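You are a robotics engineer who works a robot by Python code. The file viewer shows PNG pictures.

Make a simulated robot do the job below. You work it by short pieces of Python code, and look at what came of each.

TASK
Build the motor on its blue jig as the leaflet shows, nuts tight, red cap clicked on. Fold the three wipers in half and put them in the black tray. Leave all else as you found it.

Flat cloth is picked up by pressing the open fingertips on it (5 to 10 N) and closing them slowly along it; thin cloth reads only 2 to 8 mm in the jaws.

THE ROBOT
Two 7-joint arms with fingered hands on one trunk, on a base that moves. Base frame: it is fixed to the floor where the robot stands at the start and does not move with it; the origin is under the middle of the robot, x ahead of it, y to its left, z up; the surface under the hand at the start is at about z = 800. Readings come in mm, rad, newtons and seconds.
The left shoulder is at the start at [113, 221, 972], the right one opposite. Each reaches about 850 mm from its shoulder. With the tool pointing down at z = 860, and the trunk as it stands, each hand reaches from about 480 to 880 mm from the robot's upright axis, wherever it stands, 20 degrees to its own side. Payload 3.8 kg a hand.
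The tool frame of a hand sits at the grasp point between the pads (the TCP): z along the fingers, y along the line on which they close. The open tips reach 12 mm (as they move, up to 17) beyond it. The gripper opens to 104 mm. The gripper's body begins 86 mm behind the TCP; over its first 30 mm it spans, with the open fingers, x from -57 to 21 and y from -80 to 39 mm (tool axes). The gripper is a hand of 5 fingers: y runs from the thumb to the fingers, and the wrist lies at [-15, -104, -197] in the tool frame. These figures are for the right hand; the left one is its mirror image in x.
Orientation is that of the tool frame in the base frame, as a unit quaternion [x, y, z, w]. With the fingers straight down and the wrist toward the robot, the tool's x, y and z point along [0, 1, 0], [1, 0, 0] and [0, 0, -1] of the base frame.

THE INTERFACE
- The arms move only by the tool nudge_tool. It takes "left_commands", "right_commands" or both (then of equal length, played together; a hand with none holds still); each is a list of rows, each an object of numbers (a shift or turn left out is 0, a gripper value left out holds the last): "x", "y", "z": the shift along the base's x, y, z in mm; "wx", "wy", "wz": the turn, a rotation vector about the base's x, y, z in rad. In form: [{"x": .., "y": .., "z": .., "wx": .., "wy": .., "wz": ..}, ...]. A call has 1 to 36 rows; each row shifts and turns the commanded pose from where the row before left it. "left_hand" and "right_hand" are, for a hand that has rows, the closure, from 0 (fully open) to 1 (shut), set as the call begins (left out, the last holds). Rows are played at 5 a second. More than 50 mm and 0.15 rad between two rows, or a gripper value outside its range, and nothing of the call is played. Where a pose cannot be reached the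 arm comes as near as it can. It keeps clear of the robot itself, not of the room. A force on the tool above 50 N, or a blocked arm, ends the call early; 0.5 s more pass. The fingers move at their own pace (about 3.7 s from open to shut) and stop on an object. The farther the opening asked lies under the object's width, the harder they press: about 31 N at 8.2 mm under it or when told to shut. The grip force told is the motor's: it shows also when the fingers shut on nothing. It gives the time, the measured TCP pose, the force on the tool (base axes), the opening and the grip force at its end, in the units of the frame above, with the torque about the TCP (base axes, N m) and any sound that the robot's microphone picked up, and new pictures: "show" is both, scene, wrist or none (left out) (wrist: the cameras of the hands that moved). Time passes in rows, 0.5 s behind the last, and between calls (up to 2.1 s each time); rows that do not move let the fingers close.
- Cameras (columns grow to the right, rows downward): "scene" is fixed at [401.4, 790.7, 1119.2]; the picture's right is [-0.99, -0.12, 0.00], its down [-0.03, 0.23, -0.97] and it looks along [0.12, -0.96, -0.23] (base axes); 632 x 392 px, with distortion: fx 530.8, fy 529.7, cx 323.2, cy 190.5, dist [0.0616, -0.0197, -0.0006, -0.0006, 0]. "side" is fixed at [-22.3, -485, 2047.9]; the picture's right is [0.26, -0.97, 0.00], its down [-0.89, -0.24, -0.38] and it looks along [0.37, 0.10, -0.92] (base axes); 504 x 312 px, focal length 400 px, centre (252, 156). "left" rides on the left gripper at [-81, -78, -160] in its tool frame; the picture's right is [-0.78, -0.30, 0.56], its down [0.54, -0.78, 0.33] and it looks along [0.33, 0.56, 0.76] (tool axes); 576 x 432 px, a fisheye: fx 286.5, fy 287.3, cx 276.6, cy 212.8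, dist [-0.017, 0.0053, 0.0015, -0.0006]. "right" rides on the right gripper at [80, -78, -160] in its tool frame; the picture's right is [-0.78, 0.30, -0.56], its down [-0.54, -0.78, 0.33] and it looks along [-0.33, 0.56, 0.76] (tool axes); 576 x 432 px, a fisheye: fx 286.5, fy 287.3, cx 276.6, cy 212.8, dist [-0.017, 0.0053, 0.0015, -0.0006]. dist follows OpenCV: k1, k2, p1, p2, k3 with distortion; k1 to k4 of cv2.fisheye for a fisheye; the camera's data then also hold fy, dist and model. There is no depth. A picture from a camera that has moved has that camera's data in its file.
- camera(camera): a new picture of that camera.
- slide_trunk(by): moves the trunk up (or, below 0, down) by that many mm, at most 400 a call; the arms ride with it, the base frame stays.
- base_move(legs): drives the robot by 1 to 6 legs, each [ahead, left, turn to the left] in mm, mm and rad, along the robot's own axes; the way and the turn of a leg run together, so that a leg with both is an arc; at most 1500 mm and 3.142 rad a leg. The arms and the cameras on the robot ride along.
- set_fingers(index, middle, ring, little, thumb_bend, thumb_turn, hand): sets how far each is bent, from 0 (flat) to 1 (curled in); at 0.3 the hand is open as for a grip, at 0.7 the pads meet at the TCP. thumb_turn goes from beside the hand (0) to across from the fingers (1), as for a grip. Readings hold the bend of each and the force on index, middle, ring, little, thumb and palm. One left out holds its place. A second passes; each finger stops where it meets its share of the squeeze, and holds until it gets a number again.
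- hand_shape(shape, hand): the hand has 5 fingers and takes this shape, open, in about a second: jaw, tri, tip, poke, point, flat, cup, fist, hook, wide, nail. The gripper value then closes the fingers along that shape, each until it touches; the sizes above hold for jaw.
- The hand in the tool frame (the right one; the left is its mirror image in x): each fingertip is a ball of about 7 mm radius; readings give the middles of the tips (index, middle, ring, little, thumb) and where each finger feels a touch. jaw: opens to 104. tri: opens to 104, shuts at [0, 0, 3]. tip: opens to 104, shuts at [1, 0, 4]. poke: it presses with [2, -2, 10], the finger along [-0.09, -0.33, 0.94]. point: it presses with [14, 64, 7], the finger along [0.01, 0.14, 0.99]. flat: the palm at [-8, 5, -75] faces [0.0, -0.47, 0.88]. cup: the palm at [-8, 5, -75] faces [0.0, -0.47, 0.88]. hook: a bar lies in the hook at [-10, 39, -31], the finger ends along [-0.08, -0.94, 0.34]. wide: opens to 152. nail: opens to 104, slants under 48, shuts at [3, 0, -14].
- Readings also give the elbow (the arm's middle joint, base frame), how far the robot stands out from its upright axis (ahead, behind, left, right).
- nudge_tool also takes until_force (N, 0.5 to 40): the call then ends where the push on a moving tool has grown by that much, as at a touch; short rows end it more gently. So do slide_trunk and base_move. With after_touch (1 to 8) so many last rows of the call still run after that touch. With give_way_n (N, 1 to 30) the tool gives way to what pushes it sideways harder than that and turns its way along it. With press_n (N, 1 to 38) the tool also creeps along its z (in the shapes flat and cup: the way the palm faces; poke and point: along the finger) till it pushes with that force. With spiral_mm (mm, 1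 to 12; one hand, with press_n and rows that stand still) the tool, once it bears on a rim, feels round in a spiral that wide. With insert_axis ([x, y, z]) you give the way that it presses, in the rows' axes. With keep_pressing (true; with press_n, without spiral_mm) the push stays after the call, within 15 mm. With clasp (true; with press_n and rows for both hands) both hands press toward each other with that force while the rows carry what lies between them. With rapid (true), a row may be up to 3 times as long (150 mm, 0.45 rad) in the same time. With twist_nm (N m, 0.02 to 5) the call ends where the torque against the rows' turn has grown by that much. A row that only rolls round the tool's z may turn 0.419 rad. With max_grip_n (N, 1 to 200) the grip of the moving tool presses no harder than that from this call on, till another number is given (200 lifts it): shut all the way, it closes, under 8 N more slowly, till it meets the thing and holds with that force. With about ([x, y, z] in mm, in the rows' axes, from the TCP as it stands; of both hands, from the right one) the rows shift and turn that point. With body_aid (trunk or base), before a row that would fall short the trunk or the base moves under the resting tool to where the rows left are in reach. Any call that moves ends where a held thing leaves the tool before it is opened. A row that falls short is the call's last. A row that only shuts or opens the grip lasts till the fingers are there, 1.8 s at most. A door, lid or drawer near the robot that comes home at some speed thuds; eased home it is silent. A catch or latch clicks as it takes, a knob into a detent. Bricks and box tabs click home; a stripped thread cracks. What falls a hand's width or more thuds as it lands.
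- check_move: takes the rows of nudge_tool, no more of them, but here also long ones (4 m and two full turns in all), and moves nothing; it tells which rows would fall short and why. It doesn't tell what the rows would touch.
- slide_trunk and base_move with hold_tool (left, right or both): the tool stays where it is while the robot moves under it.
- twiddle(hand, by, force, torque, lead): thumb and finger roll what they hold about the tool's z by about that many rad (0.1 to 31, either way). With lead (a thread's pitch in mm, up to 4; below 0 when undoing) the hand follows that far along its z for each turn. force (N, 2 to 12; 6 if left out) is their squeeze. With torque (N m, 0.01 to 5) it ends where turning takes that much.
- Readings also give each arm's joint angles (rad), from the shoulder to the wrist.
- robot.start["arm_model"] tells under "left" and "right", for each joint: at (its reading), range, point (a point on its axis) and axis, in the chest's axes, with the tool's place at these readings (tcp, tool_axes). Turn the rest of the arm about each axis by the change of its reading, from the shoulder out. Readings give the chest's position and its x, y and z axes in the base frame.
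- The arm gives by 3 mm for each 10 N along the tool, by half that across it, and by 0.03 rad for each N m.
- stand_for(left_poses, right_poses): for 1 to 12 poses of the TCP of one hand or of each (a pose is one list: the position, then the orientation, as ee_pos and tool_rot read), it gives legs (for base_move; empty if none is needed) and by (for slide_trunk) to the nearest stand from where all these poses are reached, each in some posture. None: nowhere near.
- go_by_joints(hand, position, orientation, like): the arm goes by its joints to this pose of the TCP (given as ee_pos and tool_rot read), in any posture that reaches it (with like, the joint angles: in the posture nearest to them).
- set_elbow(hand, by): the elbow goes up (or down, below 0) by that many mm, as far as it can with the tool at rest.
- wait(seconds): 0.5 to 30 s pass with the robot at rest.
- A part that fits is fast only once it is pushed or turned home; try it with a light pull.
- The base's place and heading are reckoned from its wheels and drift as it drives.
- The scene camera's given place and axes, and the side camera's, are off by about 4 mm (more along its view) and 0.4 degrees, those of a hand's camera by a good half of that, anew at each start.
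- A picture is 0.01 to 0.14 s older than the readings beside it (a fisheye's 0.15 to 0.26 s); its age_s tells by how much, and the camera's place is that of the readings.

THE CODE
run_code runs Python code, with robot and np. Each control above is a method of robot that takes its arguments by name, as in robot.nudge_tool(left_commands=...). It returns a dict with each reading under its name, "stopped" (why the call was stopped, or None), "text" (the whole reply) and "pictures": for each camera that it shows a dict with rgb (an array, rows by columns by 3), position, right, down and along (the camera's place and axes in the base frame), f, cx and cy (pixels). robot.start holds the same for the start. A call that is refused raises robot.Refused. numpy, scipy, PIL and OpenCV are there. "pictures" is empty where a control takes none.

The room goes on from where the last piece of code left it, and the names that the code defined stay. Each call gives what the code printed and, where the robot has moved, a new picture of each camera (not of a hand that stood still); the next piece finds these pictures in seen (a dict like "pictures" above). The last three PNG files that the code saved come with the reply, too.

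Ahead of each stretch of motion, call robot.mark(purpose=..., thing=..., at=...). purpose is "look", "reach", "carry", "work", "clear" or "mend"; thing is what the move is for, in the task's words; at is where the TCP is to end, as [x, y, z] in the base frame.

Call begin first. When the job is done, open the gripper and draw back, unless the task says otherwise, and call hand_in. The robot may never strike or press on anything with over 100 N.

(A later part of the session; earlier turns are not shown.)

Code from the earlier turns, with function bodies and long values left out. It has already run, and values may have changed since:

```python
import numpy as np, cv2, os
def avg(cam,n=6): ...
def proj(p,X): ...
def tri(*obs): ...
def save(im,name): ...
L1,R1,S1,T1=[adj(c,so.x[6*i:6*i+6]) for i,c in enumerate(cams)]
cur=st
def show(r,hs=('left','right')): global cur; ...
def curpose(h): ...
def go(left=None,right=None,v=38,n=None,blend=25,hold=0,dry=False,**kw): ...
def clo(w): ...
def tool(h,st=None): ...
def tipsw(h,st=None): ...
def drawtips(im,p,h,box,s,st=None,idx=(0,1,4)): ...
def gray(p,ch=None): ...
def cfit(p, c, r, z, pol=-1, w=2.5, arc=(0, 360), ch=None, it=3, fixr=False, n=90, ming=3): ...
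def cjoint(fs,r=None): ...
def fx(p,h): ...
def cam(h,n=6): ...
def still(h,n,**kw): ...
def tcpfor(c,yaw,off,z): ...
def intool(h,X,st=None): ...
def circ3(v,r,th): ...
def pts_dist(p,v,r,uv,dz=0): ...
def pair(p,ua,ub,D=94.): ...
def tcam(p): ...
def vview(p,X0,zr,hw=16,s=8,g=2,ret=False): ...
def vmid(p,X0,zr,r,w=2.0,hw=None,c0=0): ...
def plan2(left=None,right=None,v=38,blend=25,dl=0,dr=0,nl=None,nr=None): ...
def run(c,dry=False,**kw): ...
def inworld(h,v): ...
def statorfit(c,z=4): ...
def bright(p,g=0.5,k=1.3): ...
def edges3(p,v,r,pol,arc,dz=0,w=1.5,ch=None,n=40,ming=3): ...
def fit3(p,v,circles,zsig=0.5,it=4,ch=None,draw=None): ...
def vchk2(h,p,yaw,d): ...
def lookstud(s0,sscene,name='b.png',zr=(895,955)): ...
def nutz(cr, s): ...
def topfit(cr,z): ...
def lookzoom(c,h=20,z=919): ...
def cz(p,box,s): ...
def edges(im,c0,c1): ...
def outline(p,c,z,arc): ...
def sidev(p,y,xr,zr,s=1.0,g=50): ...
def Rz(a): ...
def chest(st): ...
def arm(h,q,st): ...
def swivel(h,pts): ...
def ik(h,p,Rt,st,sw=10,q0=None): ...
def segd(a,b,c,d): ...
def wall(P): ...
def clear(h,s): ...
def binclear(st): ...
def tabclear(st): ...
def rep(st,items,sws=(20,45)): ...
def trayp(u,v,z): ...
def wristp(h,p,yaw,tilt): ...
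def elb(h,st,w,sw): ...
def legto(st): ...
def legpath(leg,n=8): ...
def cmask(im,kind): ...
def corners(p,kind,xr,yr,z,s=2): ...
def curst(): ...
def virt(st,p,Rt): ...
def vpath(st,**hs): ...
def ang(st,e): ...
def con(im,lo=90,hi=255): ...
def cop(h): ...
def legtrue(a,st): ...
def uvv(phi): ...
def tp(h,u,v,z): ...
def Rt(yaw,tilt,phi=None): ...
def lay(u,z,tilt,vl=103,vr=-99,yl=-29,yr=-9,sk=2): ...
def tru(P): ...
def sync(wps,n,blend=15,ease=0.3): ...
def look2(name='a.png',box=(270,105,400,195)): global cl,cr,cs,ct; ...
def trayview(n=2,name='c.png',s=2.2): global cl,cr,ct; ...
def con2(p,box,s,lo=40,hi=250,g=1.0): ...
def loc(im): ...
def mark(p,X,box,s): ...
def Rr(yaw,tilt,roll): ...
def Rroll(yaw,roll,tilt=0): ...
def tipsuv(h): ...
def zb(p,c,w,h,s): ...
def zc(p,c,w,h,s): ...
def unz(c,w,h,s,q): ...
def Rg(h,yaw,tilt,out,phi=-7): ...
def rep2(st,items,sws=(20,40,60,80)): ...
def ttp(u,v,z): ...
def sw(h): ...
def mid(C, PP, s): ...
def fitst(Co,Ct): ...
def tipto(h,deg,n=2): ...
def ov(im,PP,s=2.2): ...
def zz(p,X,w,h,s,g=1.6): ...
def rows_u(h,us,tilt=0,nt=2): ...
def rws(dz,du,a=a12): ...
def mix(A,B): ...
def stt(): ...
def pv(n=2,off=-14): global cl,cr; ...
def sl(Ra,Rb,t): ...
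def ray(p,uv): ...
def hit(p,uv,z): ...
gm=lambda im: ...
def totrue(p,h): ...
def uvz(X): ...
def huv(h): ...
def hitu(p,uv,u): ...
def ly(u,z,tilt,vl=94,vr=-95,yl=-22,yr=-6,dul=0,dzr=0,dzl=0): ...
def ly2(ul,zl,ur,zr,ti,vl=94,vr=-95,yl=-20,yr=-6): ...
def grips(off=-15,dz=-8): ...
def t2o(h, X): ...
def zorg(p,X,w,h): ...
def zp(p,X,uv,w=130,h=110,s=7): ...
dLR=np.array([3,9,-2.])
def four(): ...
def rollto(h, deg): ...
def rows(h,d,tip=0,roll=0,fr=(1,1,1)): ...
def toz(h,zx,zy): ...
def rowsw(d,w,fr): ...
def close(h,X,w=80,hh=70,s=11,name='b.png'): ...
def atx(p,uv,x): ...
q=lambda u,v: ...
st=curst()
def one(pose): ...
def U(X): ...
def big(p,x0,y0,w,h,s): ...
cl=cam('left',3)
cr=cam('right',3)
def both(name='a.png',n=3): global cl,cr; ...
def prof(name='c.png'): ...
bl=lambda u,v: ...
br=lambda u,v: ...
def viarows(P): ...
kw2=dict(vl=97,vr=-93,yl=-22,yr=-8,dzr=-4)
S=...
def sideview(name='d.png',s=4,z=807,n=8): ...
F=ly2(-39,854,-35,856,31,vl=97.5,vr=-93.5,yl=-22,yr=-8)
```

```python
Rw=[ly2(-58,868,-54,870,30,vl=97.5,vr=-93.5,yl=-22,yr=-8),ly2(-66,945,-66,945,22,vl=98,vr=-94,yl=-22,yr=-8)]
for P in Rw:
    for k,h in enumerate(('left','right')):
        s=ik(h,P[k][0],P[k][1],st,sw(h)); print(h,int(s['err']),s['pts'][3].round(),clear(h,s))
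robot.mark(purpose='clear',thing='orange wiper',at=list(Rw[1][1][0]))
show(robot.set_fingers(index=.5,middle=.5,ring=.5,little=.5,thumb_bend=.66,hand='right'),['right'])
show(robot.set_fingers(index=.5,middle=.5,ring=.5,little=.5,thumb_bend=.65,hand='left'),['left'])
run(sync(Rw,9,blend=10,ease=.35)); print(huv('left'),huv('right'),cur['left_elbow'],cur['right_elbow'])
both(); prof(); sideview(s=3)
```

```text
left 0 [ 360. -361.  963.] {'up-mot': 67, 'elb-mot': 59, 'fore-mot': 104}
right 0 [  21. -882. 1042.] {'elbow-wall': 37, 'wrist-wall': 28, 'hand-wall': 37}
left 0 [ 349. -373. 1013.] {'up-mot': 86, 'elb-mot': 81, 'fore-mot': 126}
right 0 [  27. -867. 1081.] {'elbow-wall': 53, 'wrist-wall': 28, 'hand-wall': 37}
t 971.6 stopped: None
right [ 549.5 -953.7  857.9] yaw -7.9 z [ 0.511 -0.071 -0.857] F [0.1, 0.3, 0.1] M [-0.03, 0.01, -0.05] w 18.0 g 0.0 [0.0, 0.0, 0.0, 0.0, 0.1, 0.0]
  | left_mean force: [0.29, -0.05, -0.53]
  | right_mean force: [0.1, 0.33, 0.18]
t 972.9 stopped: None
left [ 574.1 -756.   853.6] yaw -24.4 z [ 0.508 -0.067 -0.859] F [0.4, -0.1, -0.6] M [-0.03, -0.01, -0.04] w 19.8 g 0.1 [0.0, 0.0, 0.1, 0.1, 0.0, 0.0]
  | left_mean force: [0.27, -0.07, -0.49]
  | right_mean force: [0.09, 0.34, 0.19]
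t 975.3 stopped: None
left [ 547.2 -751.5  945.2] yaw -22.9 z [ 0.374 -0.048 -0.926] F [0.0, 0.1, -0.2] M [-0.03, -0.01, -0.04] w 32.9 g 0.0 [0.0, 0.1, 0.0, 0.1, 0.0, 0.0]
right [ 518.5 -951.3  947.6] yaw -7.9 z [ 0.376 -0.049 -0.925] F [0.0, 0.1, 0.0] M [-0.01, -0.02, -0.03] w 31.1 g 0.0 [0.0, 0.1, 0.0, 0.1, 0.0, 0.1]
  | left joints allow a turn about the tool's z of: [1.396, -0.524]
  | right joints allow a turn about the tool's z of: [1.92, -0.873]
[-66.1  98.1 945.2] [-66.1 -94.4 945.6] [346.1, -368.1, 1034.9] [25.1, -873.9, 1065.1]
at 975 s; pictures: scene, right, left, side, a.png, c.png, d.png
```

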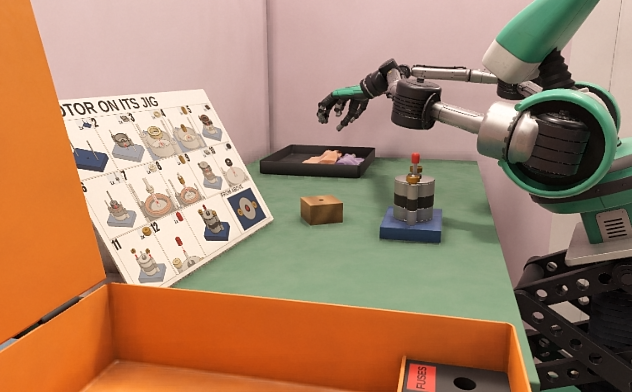

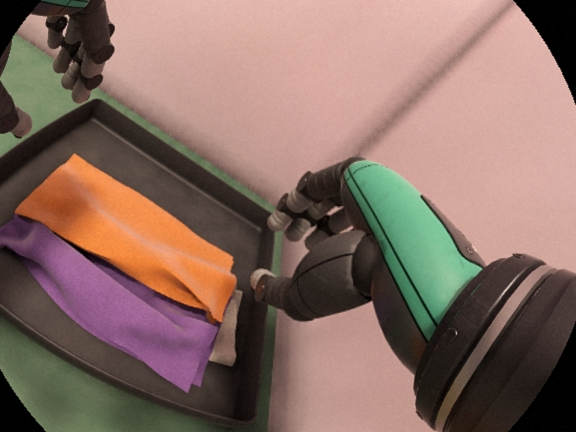

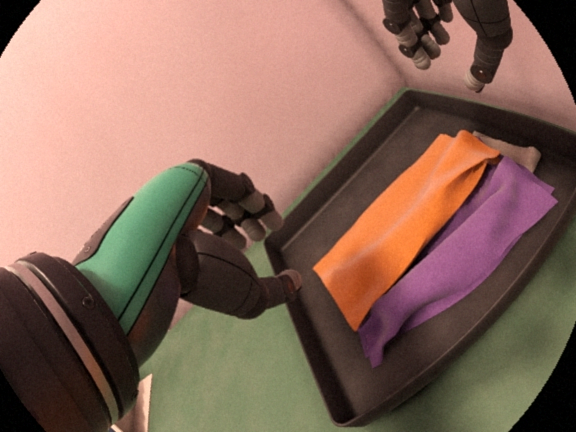

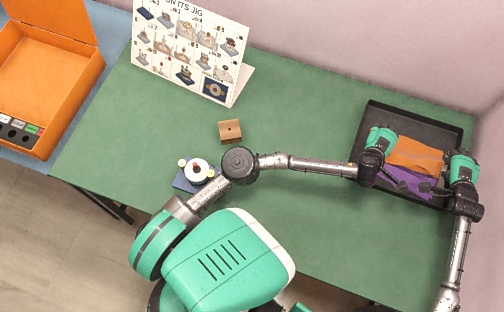

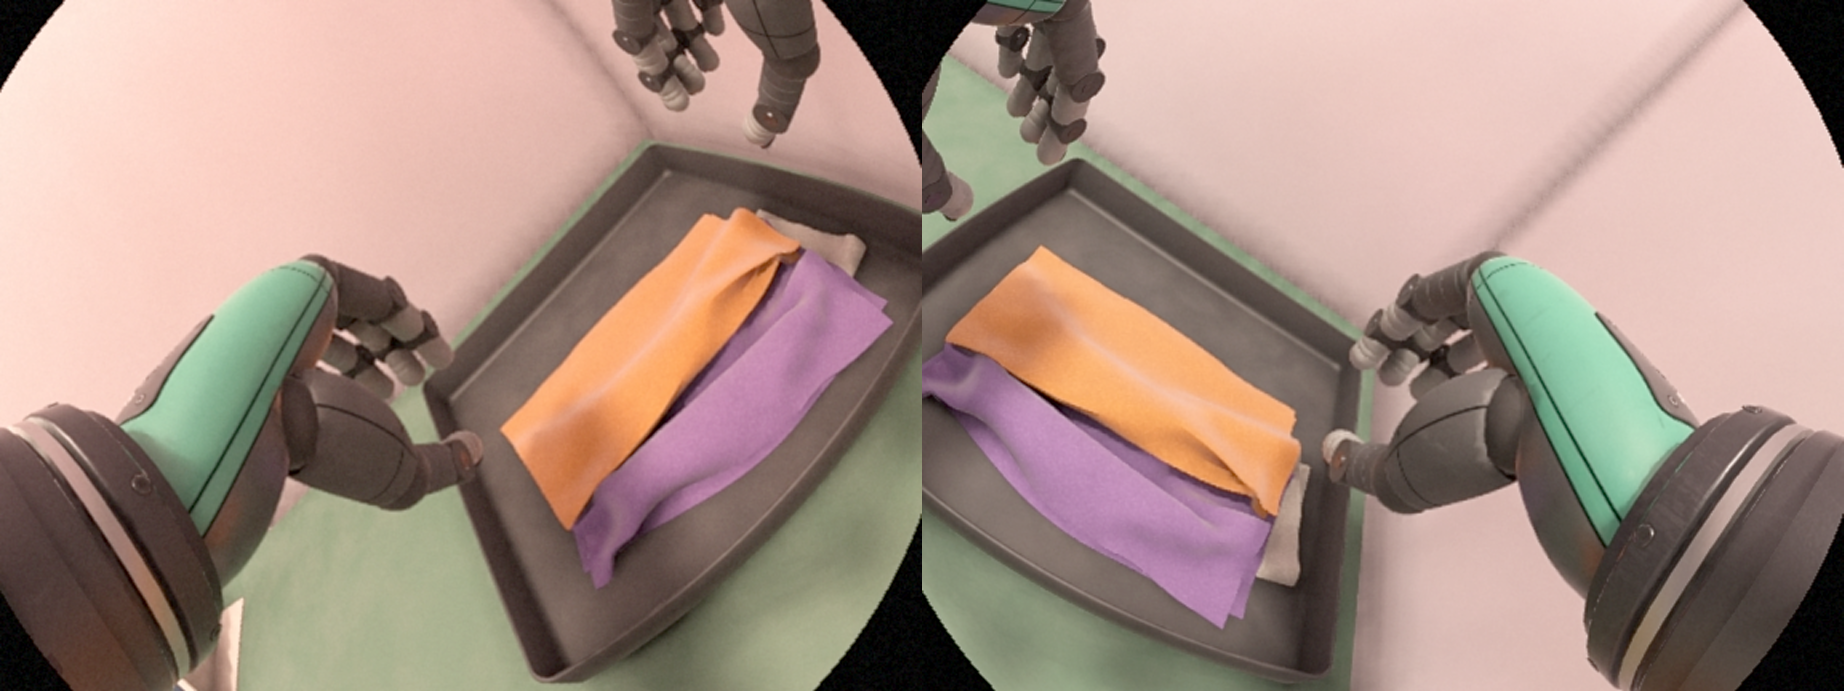

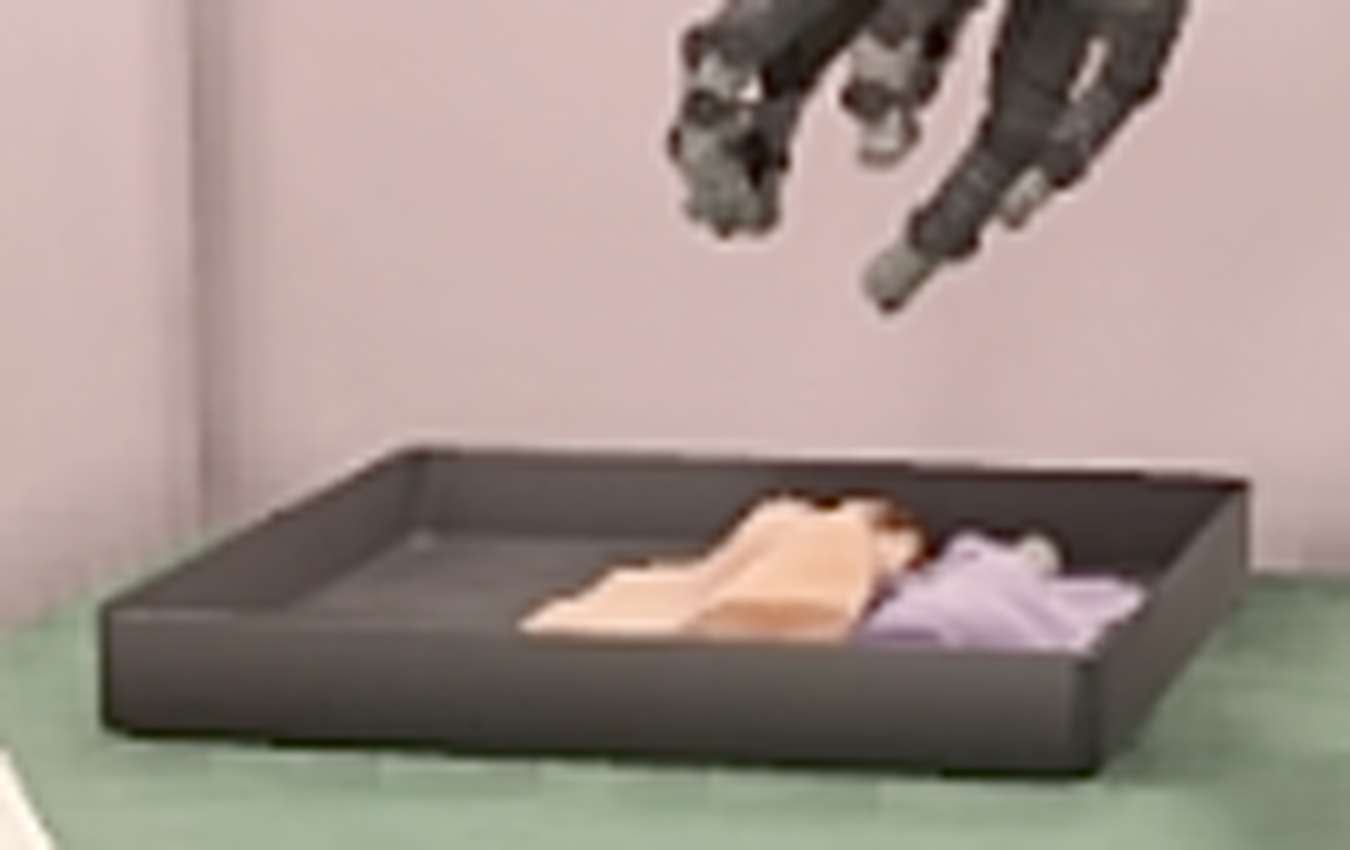

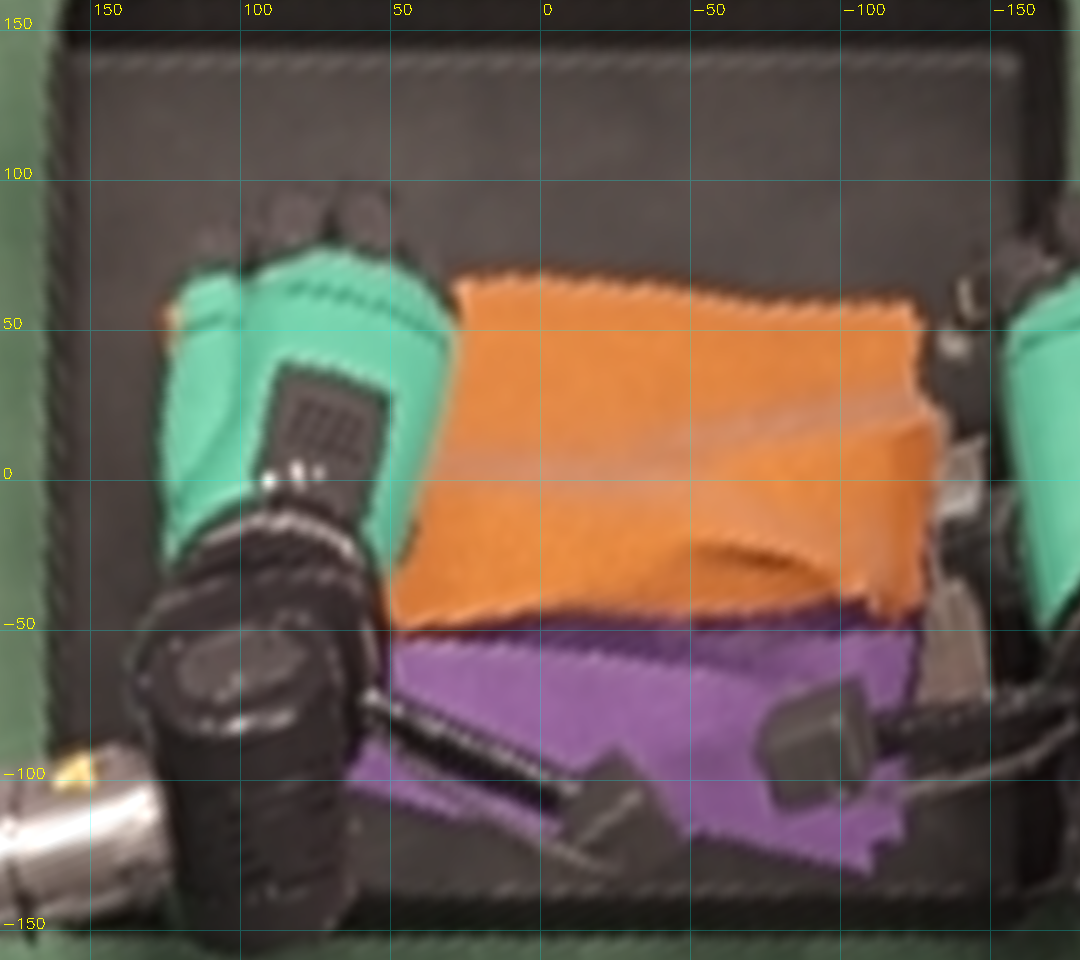

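```python
trayview(5,s=2.4)
crL=dict(cr,position=np.array(cr['position'])+dLR)
for nm,a,b in(('or far left',(502,430),(1041,246)),('or fold left',(570,529),(946,342)),('or far right',(704,214),(1291,408)),('or fold right',(801,249),(1275,516)),('or hump',(742,208),(1297,440)),('purple corner',(892,321),(1222,628)),('purple corner2',(886,302),(1244,618))):
    X,e=tri((cl,q(*a)),(crL,q(b[0]-922,b[1]))); print(nm,U(X),e)
save(np.hstack([big(cl,290,100,280,280,3),big(cr,0,140,280,280,3)]),'a.png')
s_=avg('scene',6); save(cv2.resize(gm(s_['rgb'][130:255,280:470]),None,fx=7,fy=7,interpolation=cv2.INTER_CUBIC),'b.png')
```

```text
or far left [ 78.5 134.2 789.2] [[0.2, 0.3], [0.2, -0.2]]
or fold left [-58.2 119.9 805.7] [[0.9, 0.7], [0.4, -1.2]]
or far right [  62.6 -121.8  806.5] [[0.1, 0.0], [-0.0, -0.1]]
or fold right [ -30.  -135.   792.7] [[0.3, 0.1], [0.0, -0.4]]
or hump [   4.6 -119.4  836.5] [[-1.3, -0.7], [-0.4, 1.5]]
purple corner [-127.2 -110.9  803.8] [[1.1, 0.3], [-0.1, -1.2]]
purple corner2 [-111.8 -128.4  791.3] [[1.0, 0.3], [-0.1, -1.2]]
at 975 s; pictures: c.png, a.png, b.png
```

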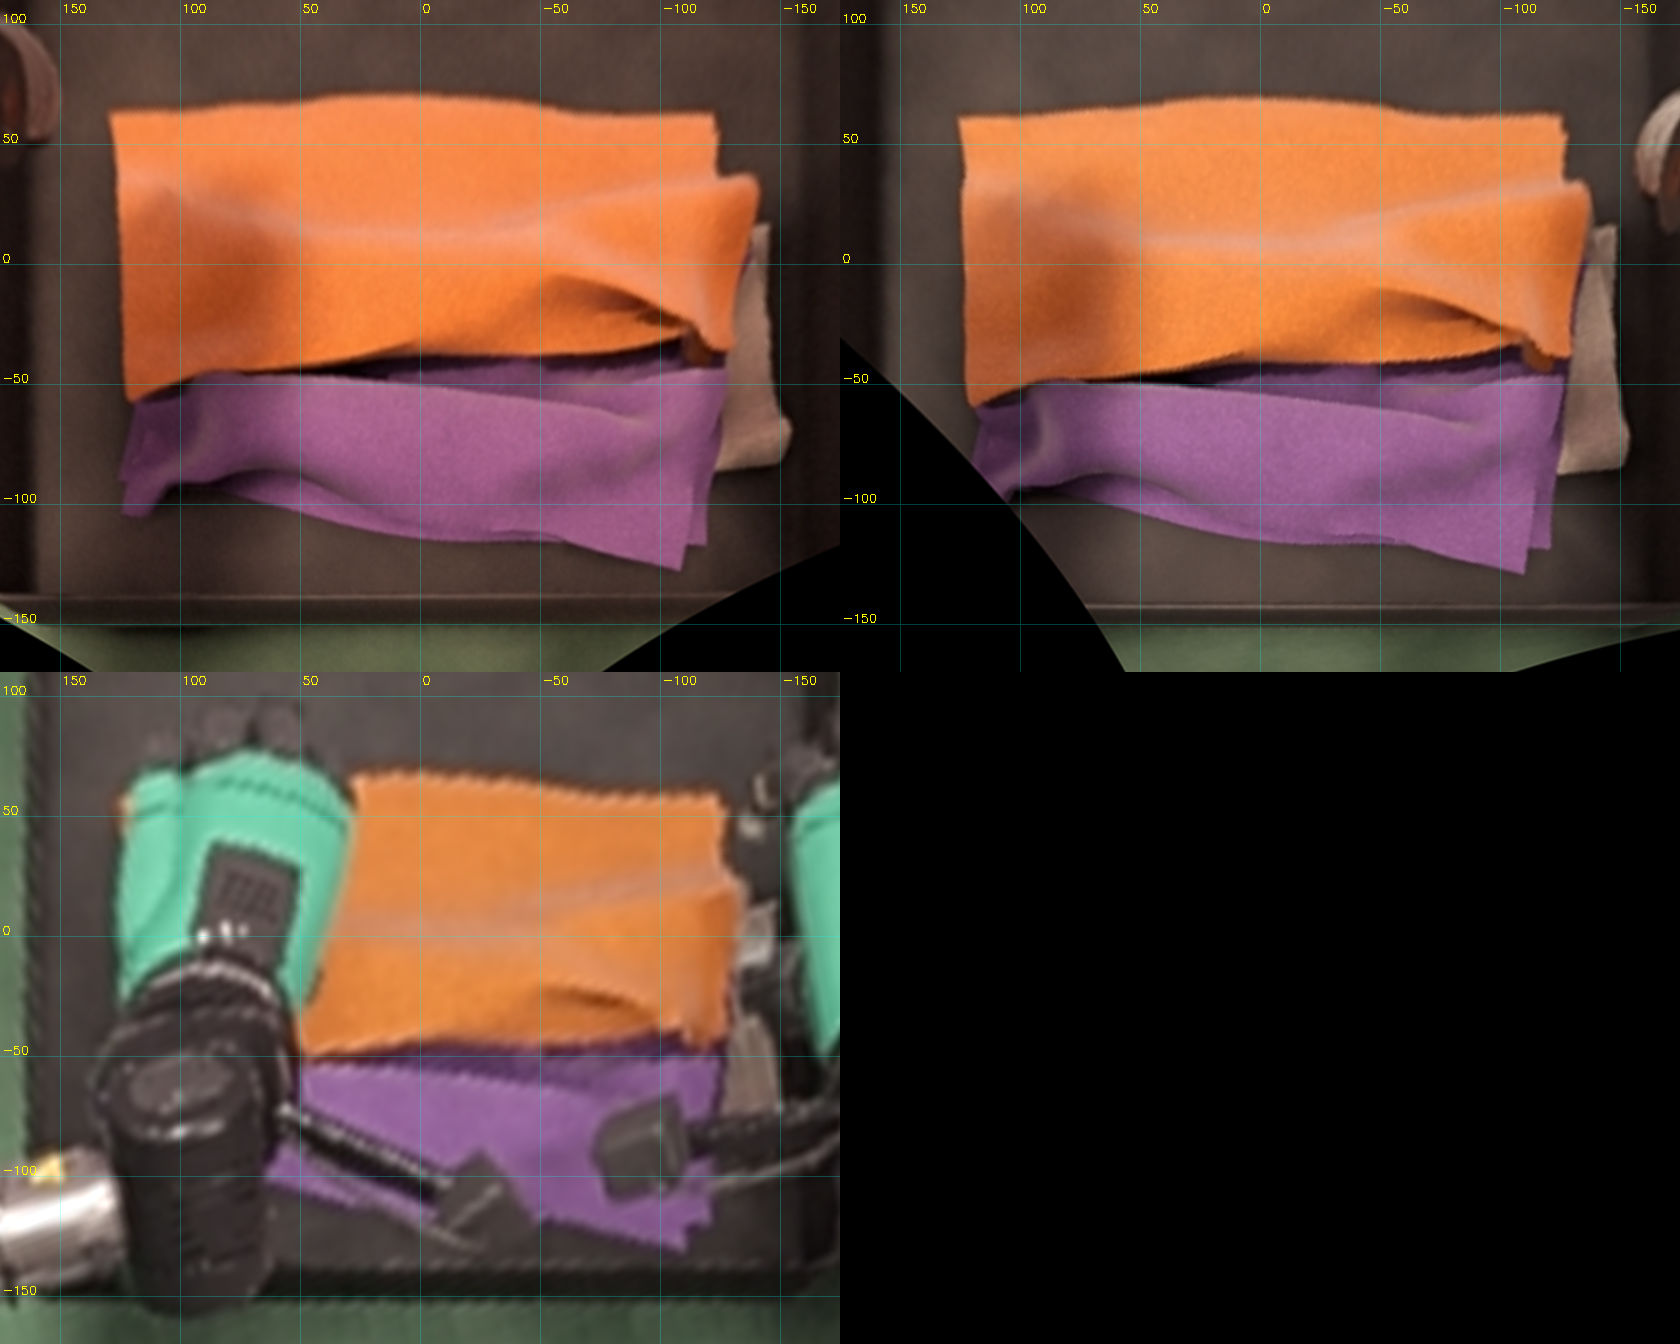

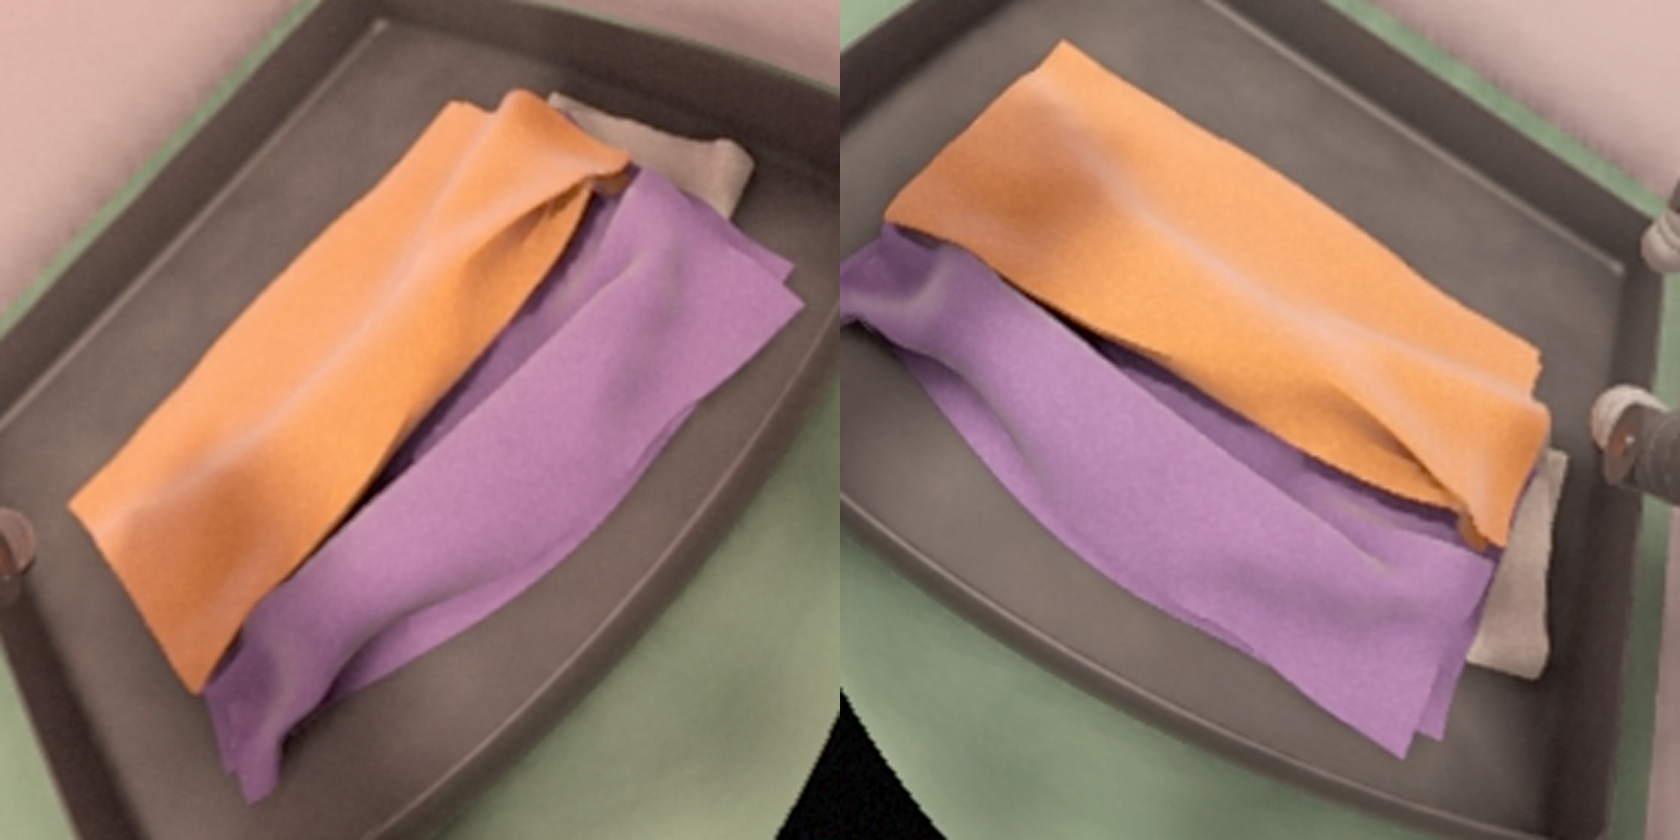

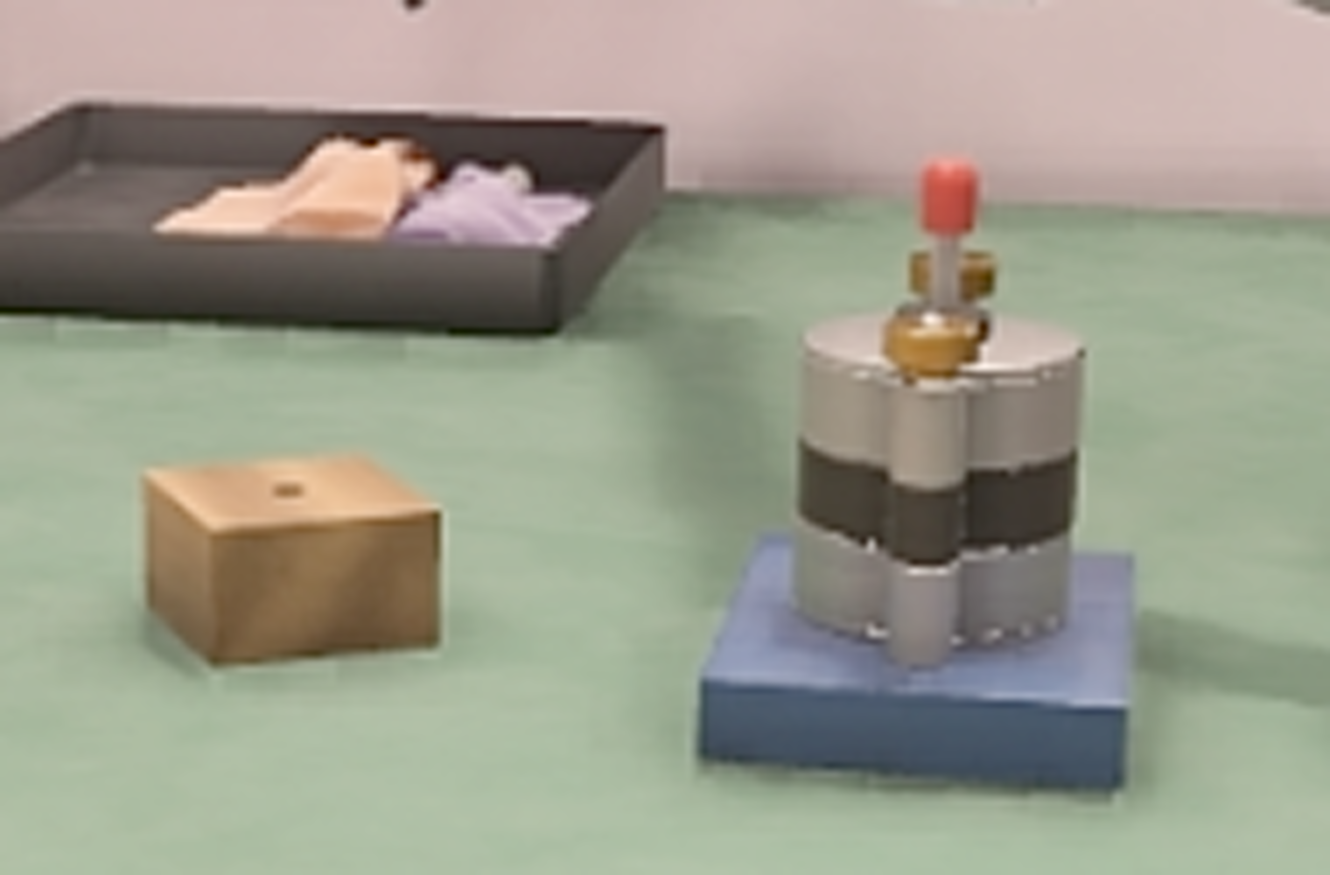

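```python
E=ly2(-135,1020,-135,1020,20,vl=112,vr=-84,yl=-22,yr=-8)
ok=True
for k,h in enumerate(('left','right')):
    for d in(-25,0,15):
        s=ik(h,E[k][0],E[k][1],st,sw(h)+d); cl_=clear(h,s); print(h,int(s['sw']),int(s['err']),s['pts'][3].round(),cl_); ok&=min(cl_.values())>15
assert ok
robot.mark(purpose='clear',thing='wipers in the black tray',at=list(E[1][0]))
run(sync([E],9,ease=.4),left_hand=0,right_hand=0); print(cur['left_elbow'],cur['right_elbow'],cur['left_width'],cur['right_width'])
s_=avg('side',6); save(cv2.resize(s_['rgb'],None,fx=3,fy=3,interpolation=cv2.INTER_CUBIC),'a.png')
s0=robot.start['pictures']; print(s0.keys())
if 'side' in s0: save(cv2.resize(s0['side']['rgb'],None,fx=3,fy=3,interpolation=cv2.INTER_CUBIC),'b.png')
if 'scene' in s0: save(np.hstack([cv2.resize(x,None,fx=1.45,fy=1.45,interpolation=cv2.INTER_CUBIC) for x in (s0['scene']['rgb'],avg('scene',4)['rgb'])]),'c.png')
```

```text
left -22 0 [ 343. -380. 1012.] {'up-mot': 91, 'elb-mot': 88, 'fore-mot': 133}
left 2 0 [ 344. -355. 1070.] {'up-mot': 96, 'elb-mot': 95, 'fore-mot': 140}
left 17 0 [ 332. -345. 1105.] {'up-mot': 110, 'elb-mot': 112, 'fore-mot': 157}
right -10 0 [ -11. -892. 1032.] {'elbow-wall': 24, 'wrist-wall': 40, 'hand-wall': 49}
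right 14 0 [ -32. -870. 1103.] {'elbow-wall': 44, 'wrist-wall': 40, 'hand-wall': 49}
right 19 0 [ -33. -863. 1116.] {'elbow-wall': 51, 'wrist-wall': 40, 'hand-wall': 49}
t 977.5 stopped: None
left [ 480.  -729.1 1019.5] yaw -22.8 z [ 0.341 -0.048 -0.939] F [0.0, -0.2, -0.5] M [-0.02, -0.02, -0.01] w 102.8 g 0.0 [0.0, 0.1, 0.0, 0.1, 0.1, 0.0]
right [ 451.2 -931.  1021.5] yaw -8.2 z [ 0.337 -0.039 -0.941] F [0.2, 0.4, 0.2] M [-0.04, 0.03, -0.05] w 98.8 g 0.1 [0.0, 0.0, 0.1, 0.1, 0.1, 0.0]
  | left joints allow a turn about the tool's z of: [1.745, -0.698]
  | right joints allow a turn about the tool's z of: [2.269, -1.047]
[337.0, -347.1, 1093.9] [-26.9, -881.0, 1075.0] 102.8 98.8
dict_keys(['scene', 'right', 'left', 'side'])
at 978 s; pictures: scene, right, left, side, a.png, b.png, c.png
```

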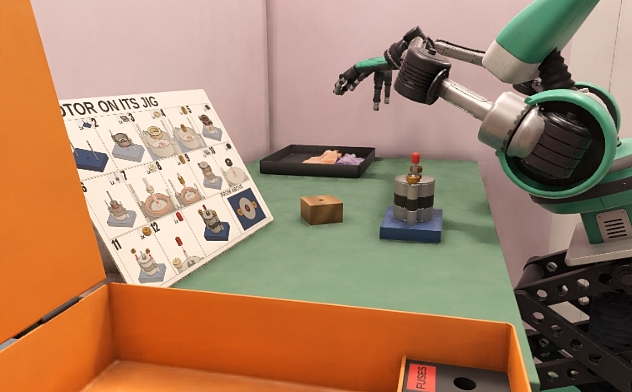

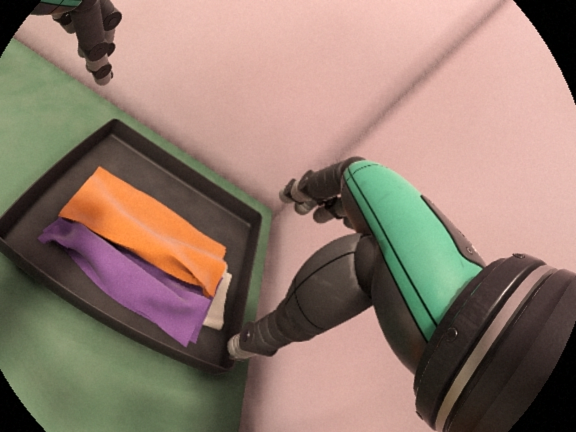

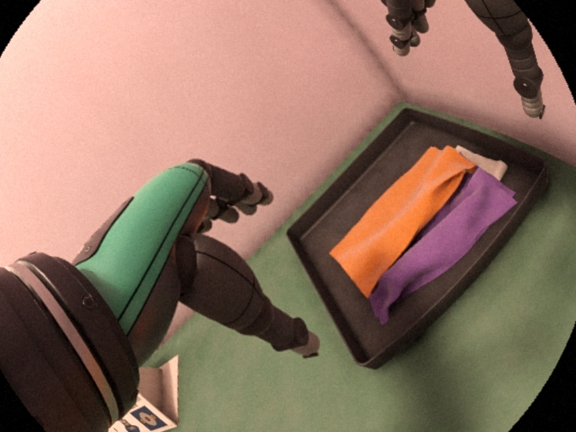

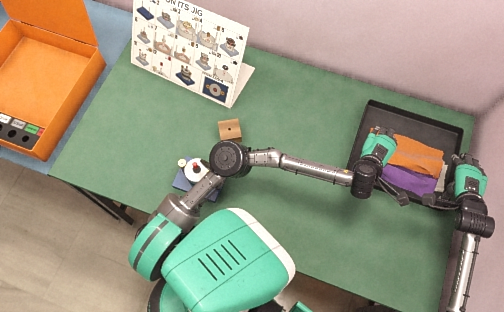

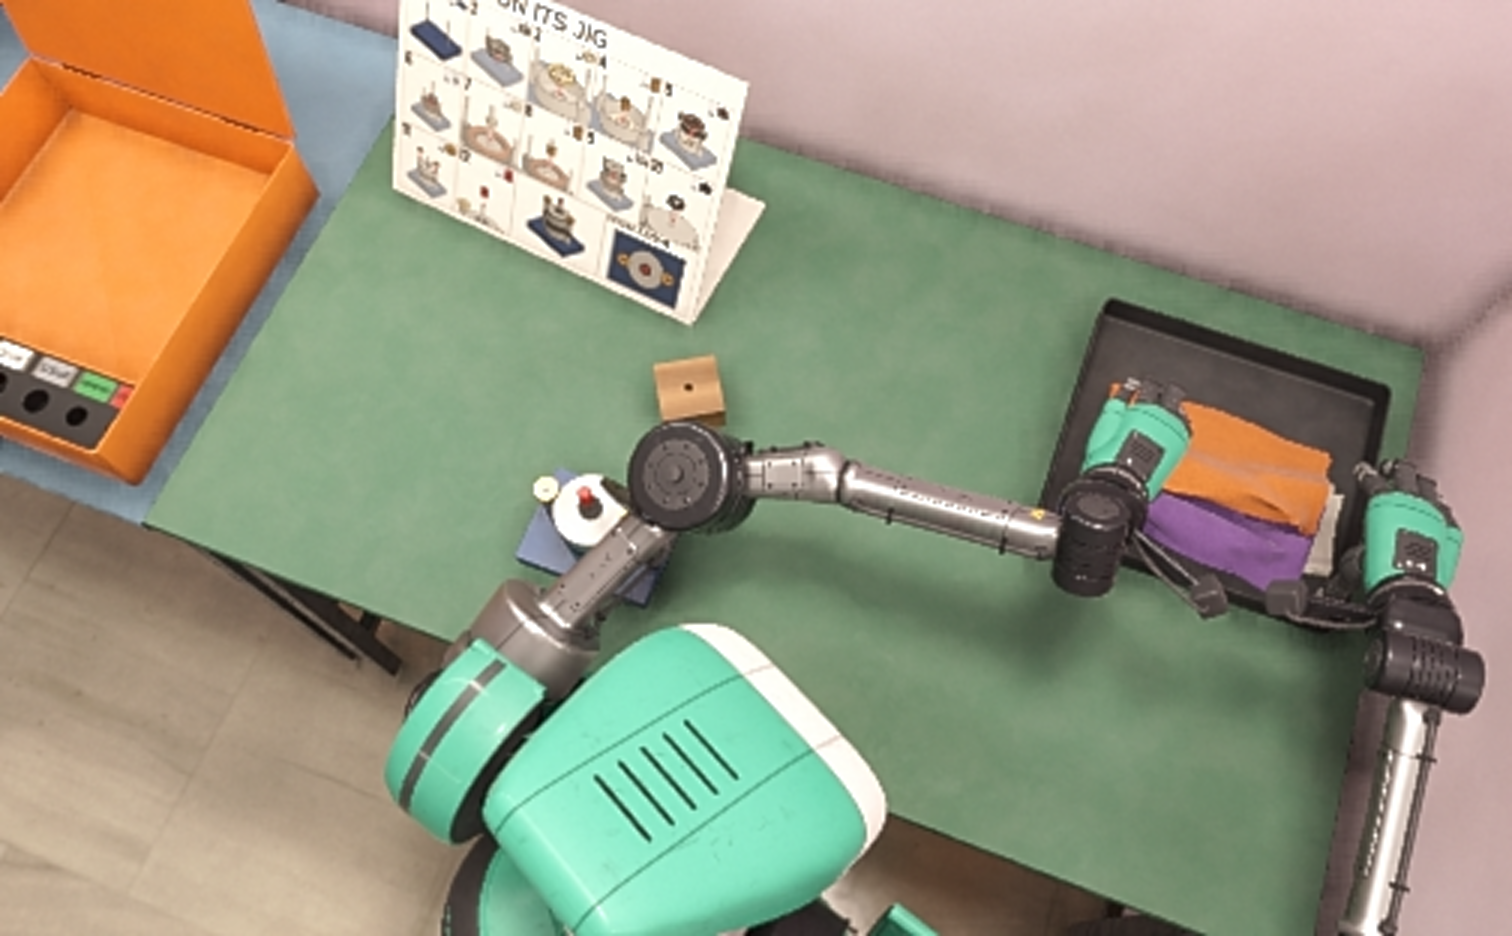

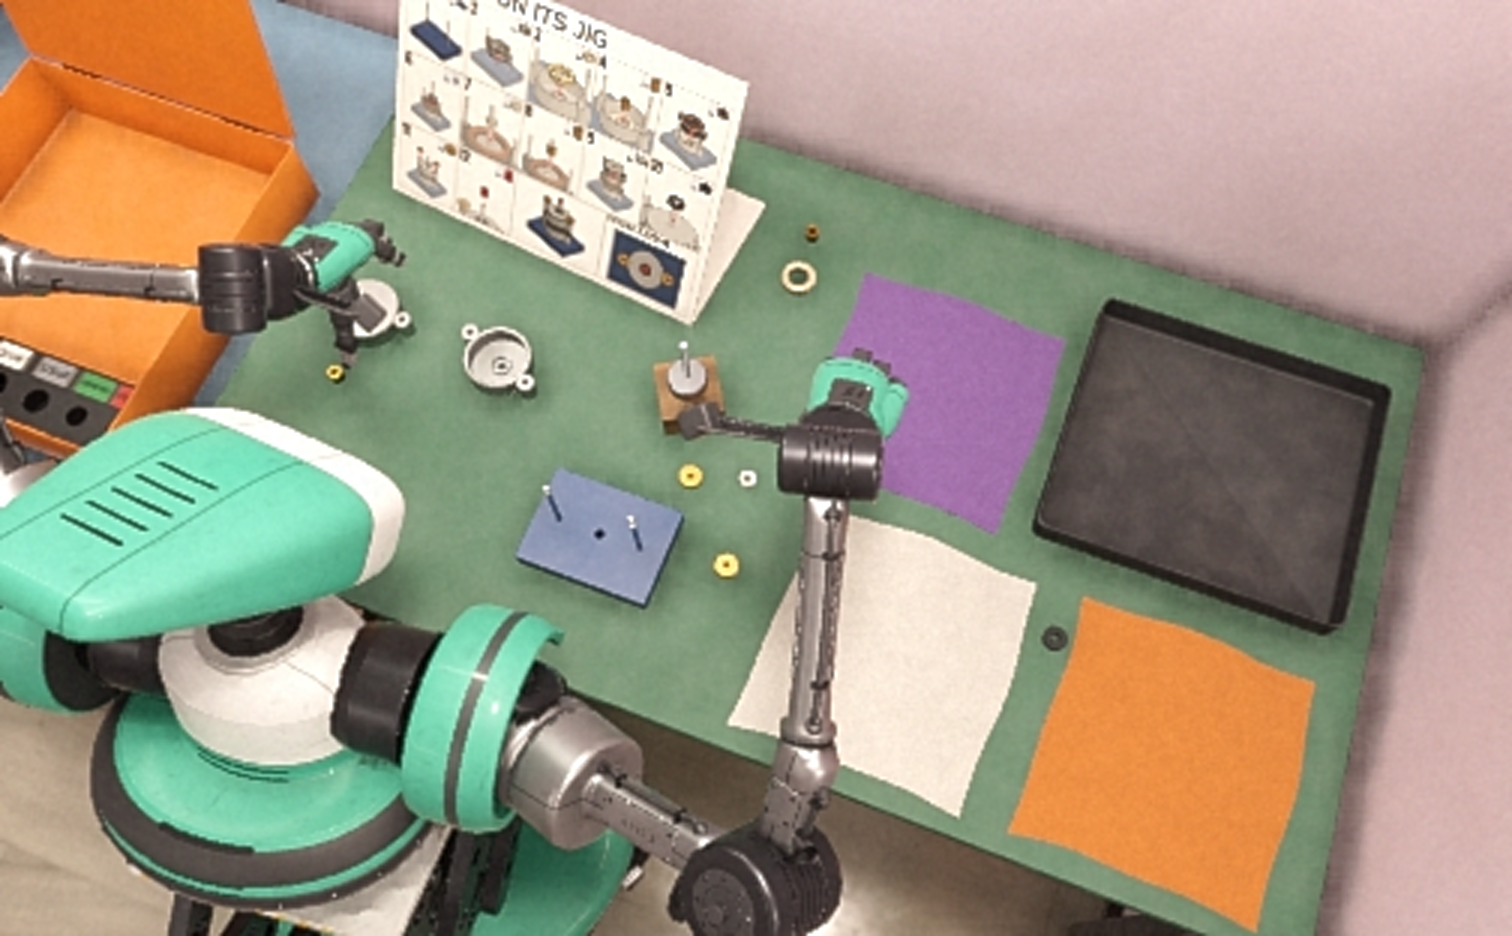

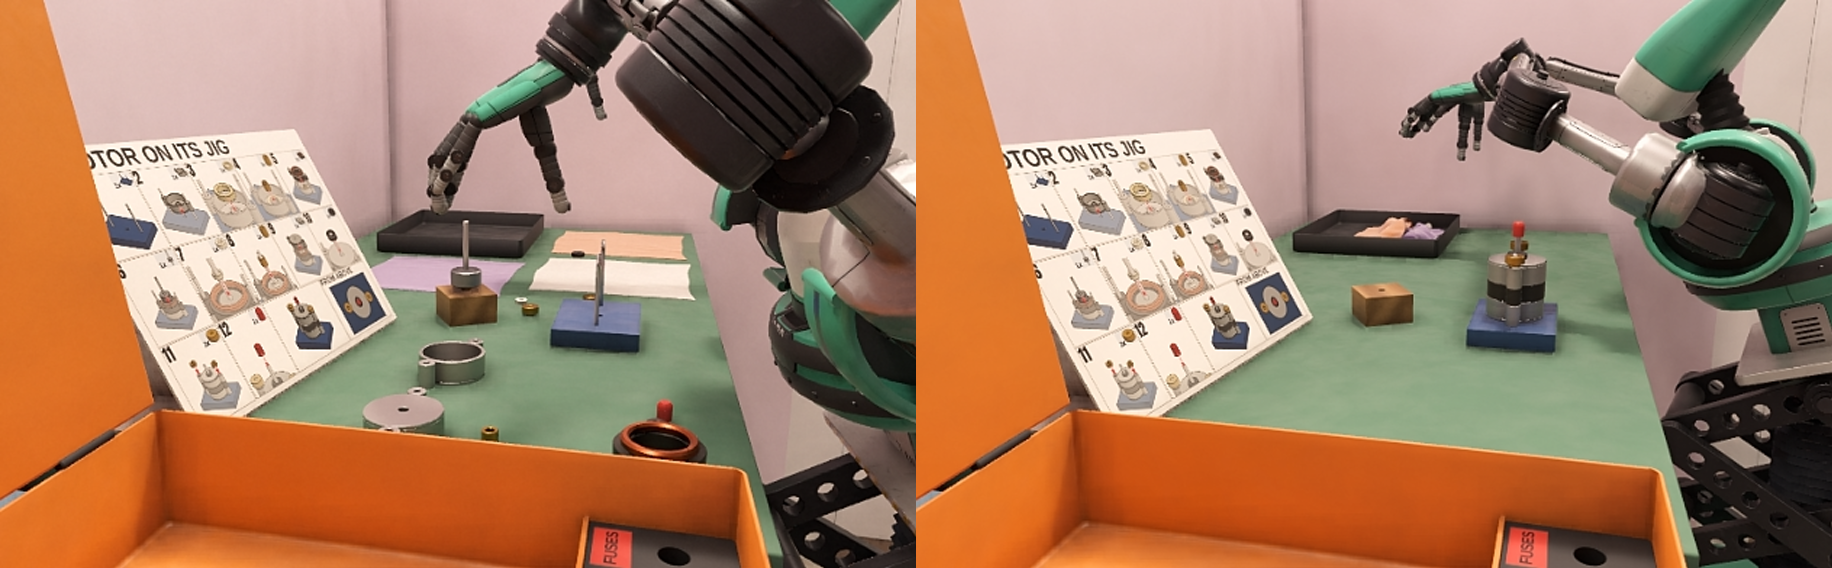

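Request:
hand_in()

```text
Handed in.
```

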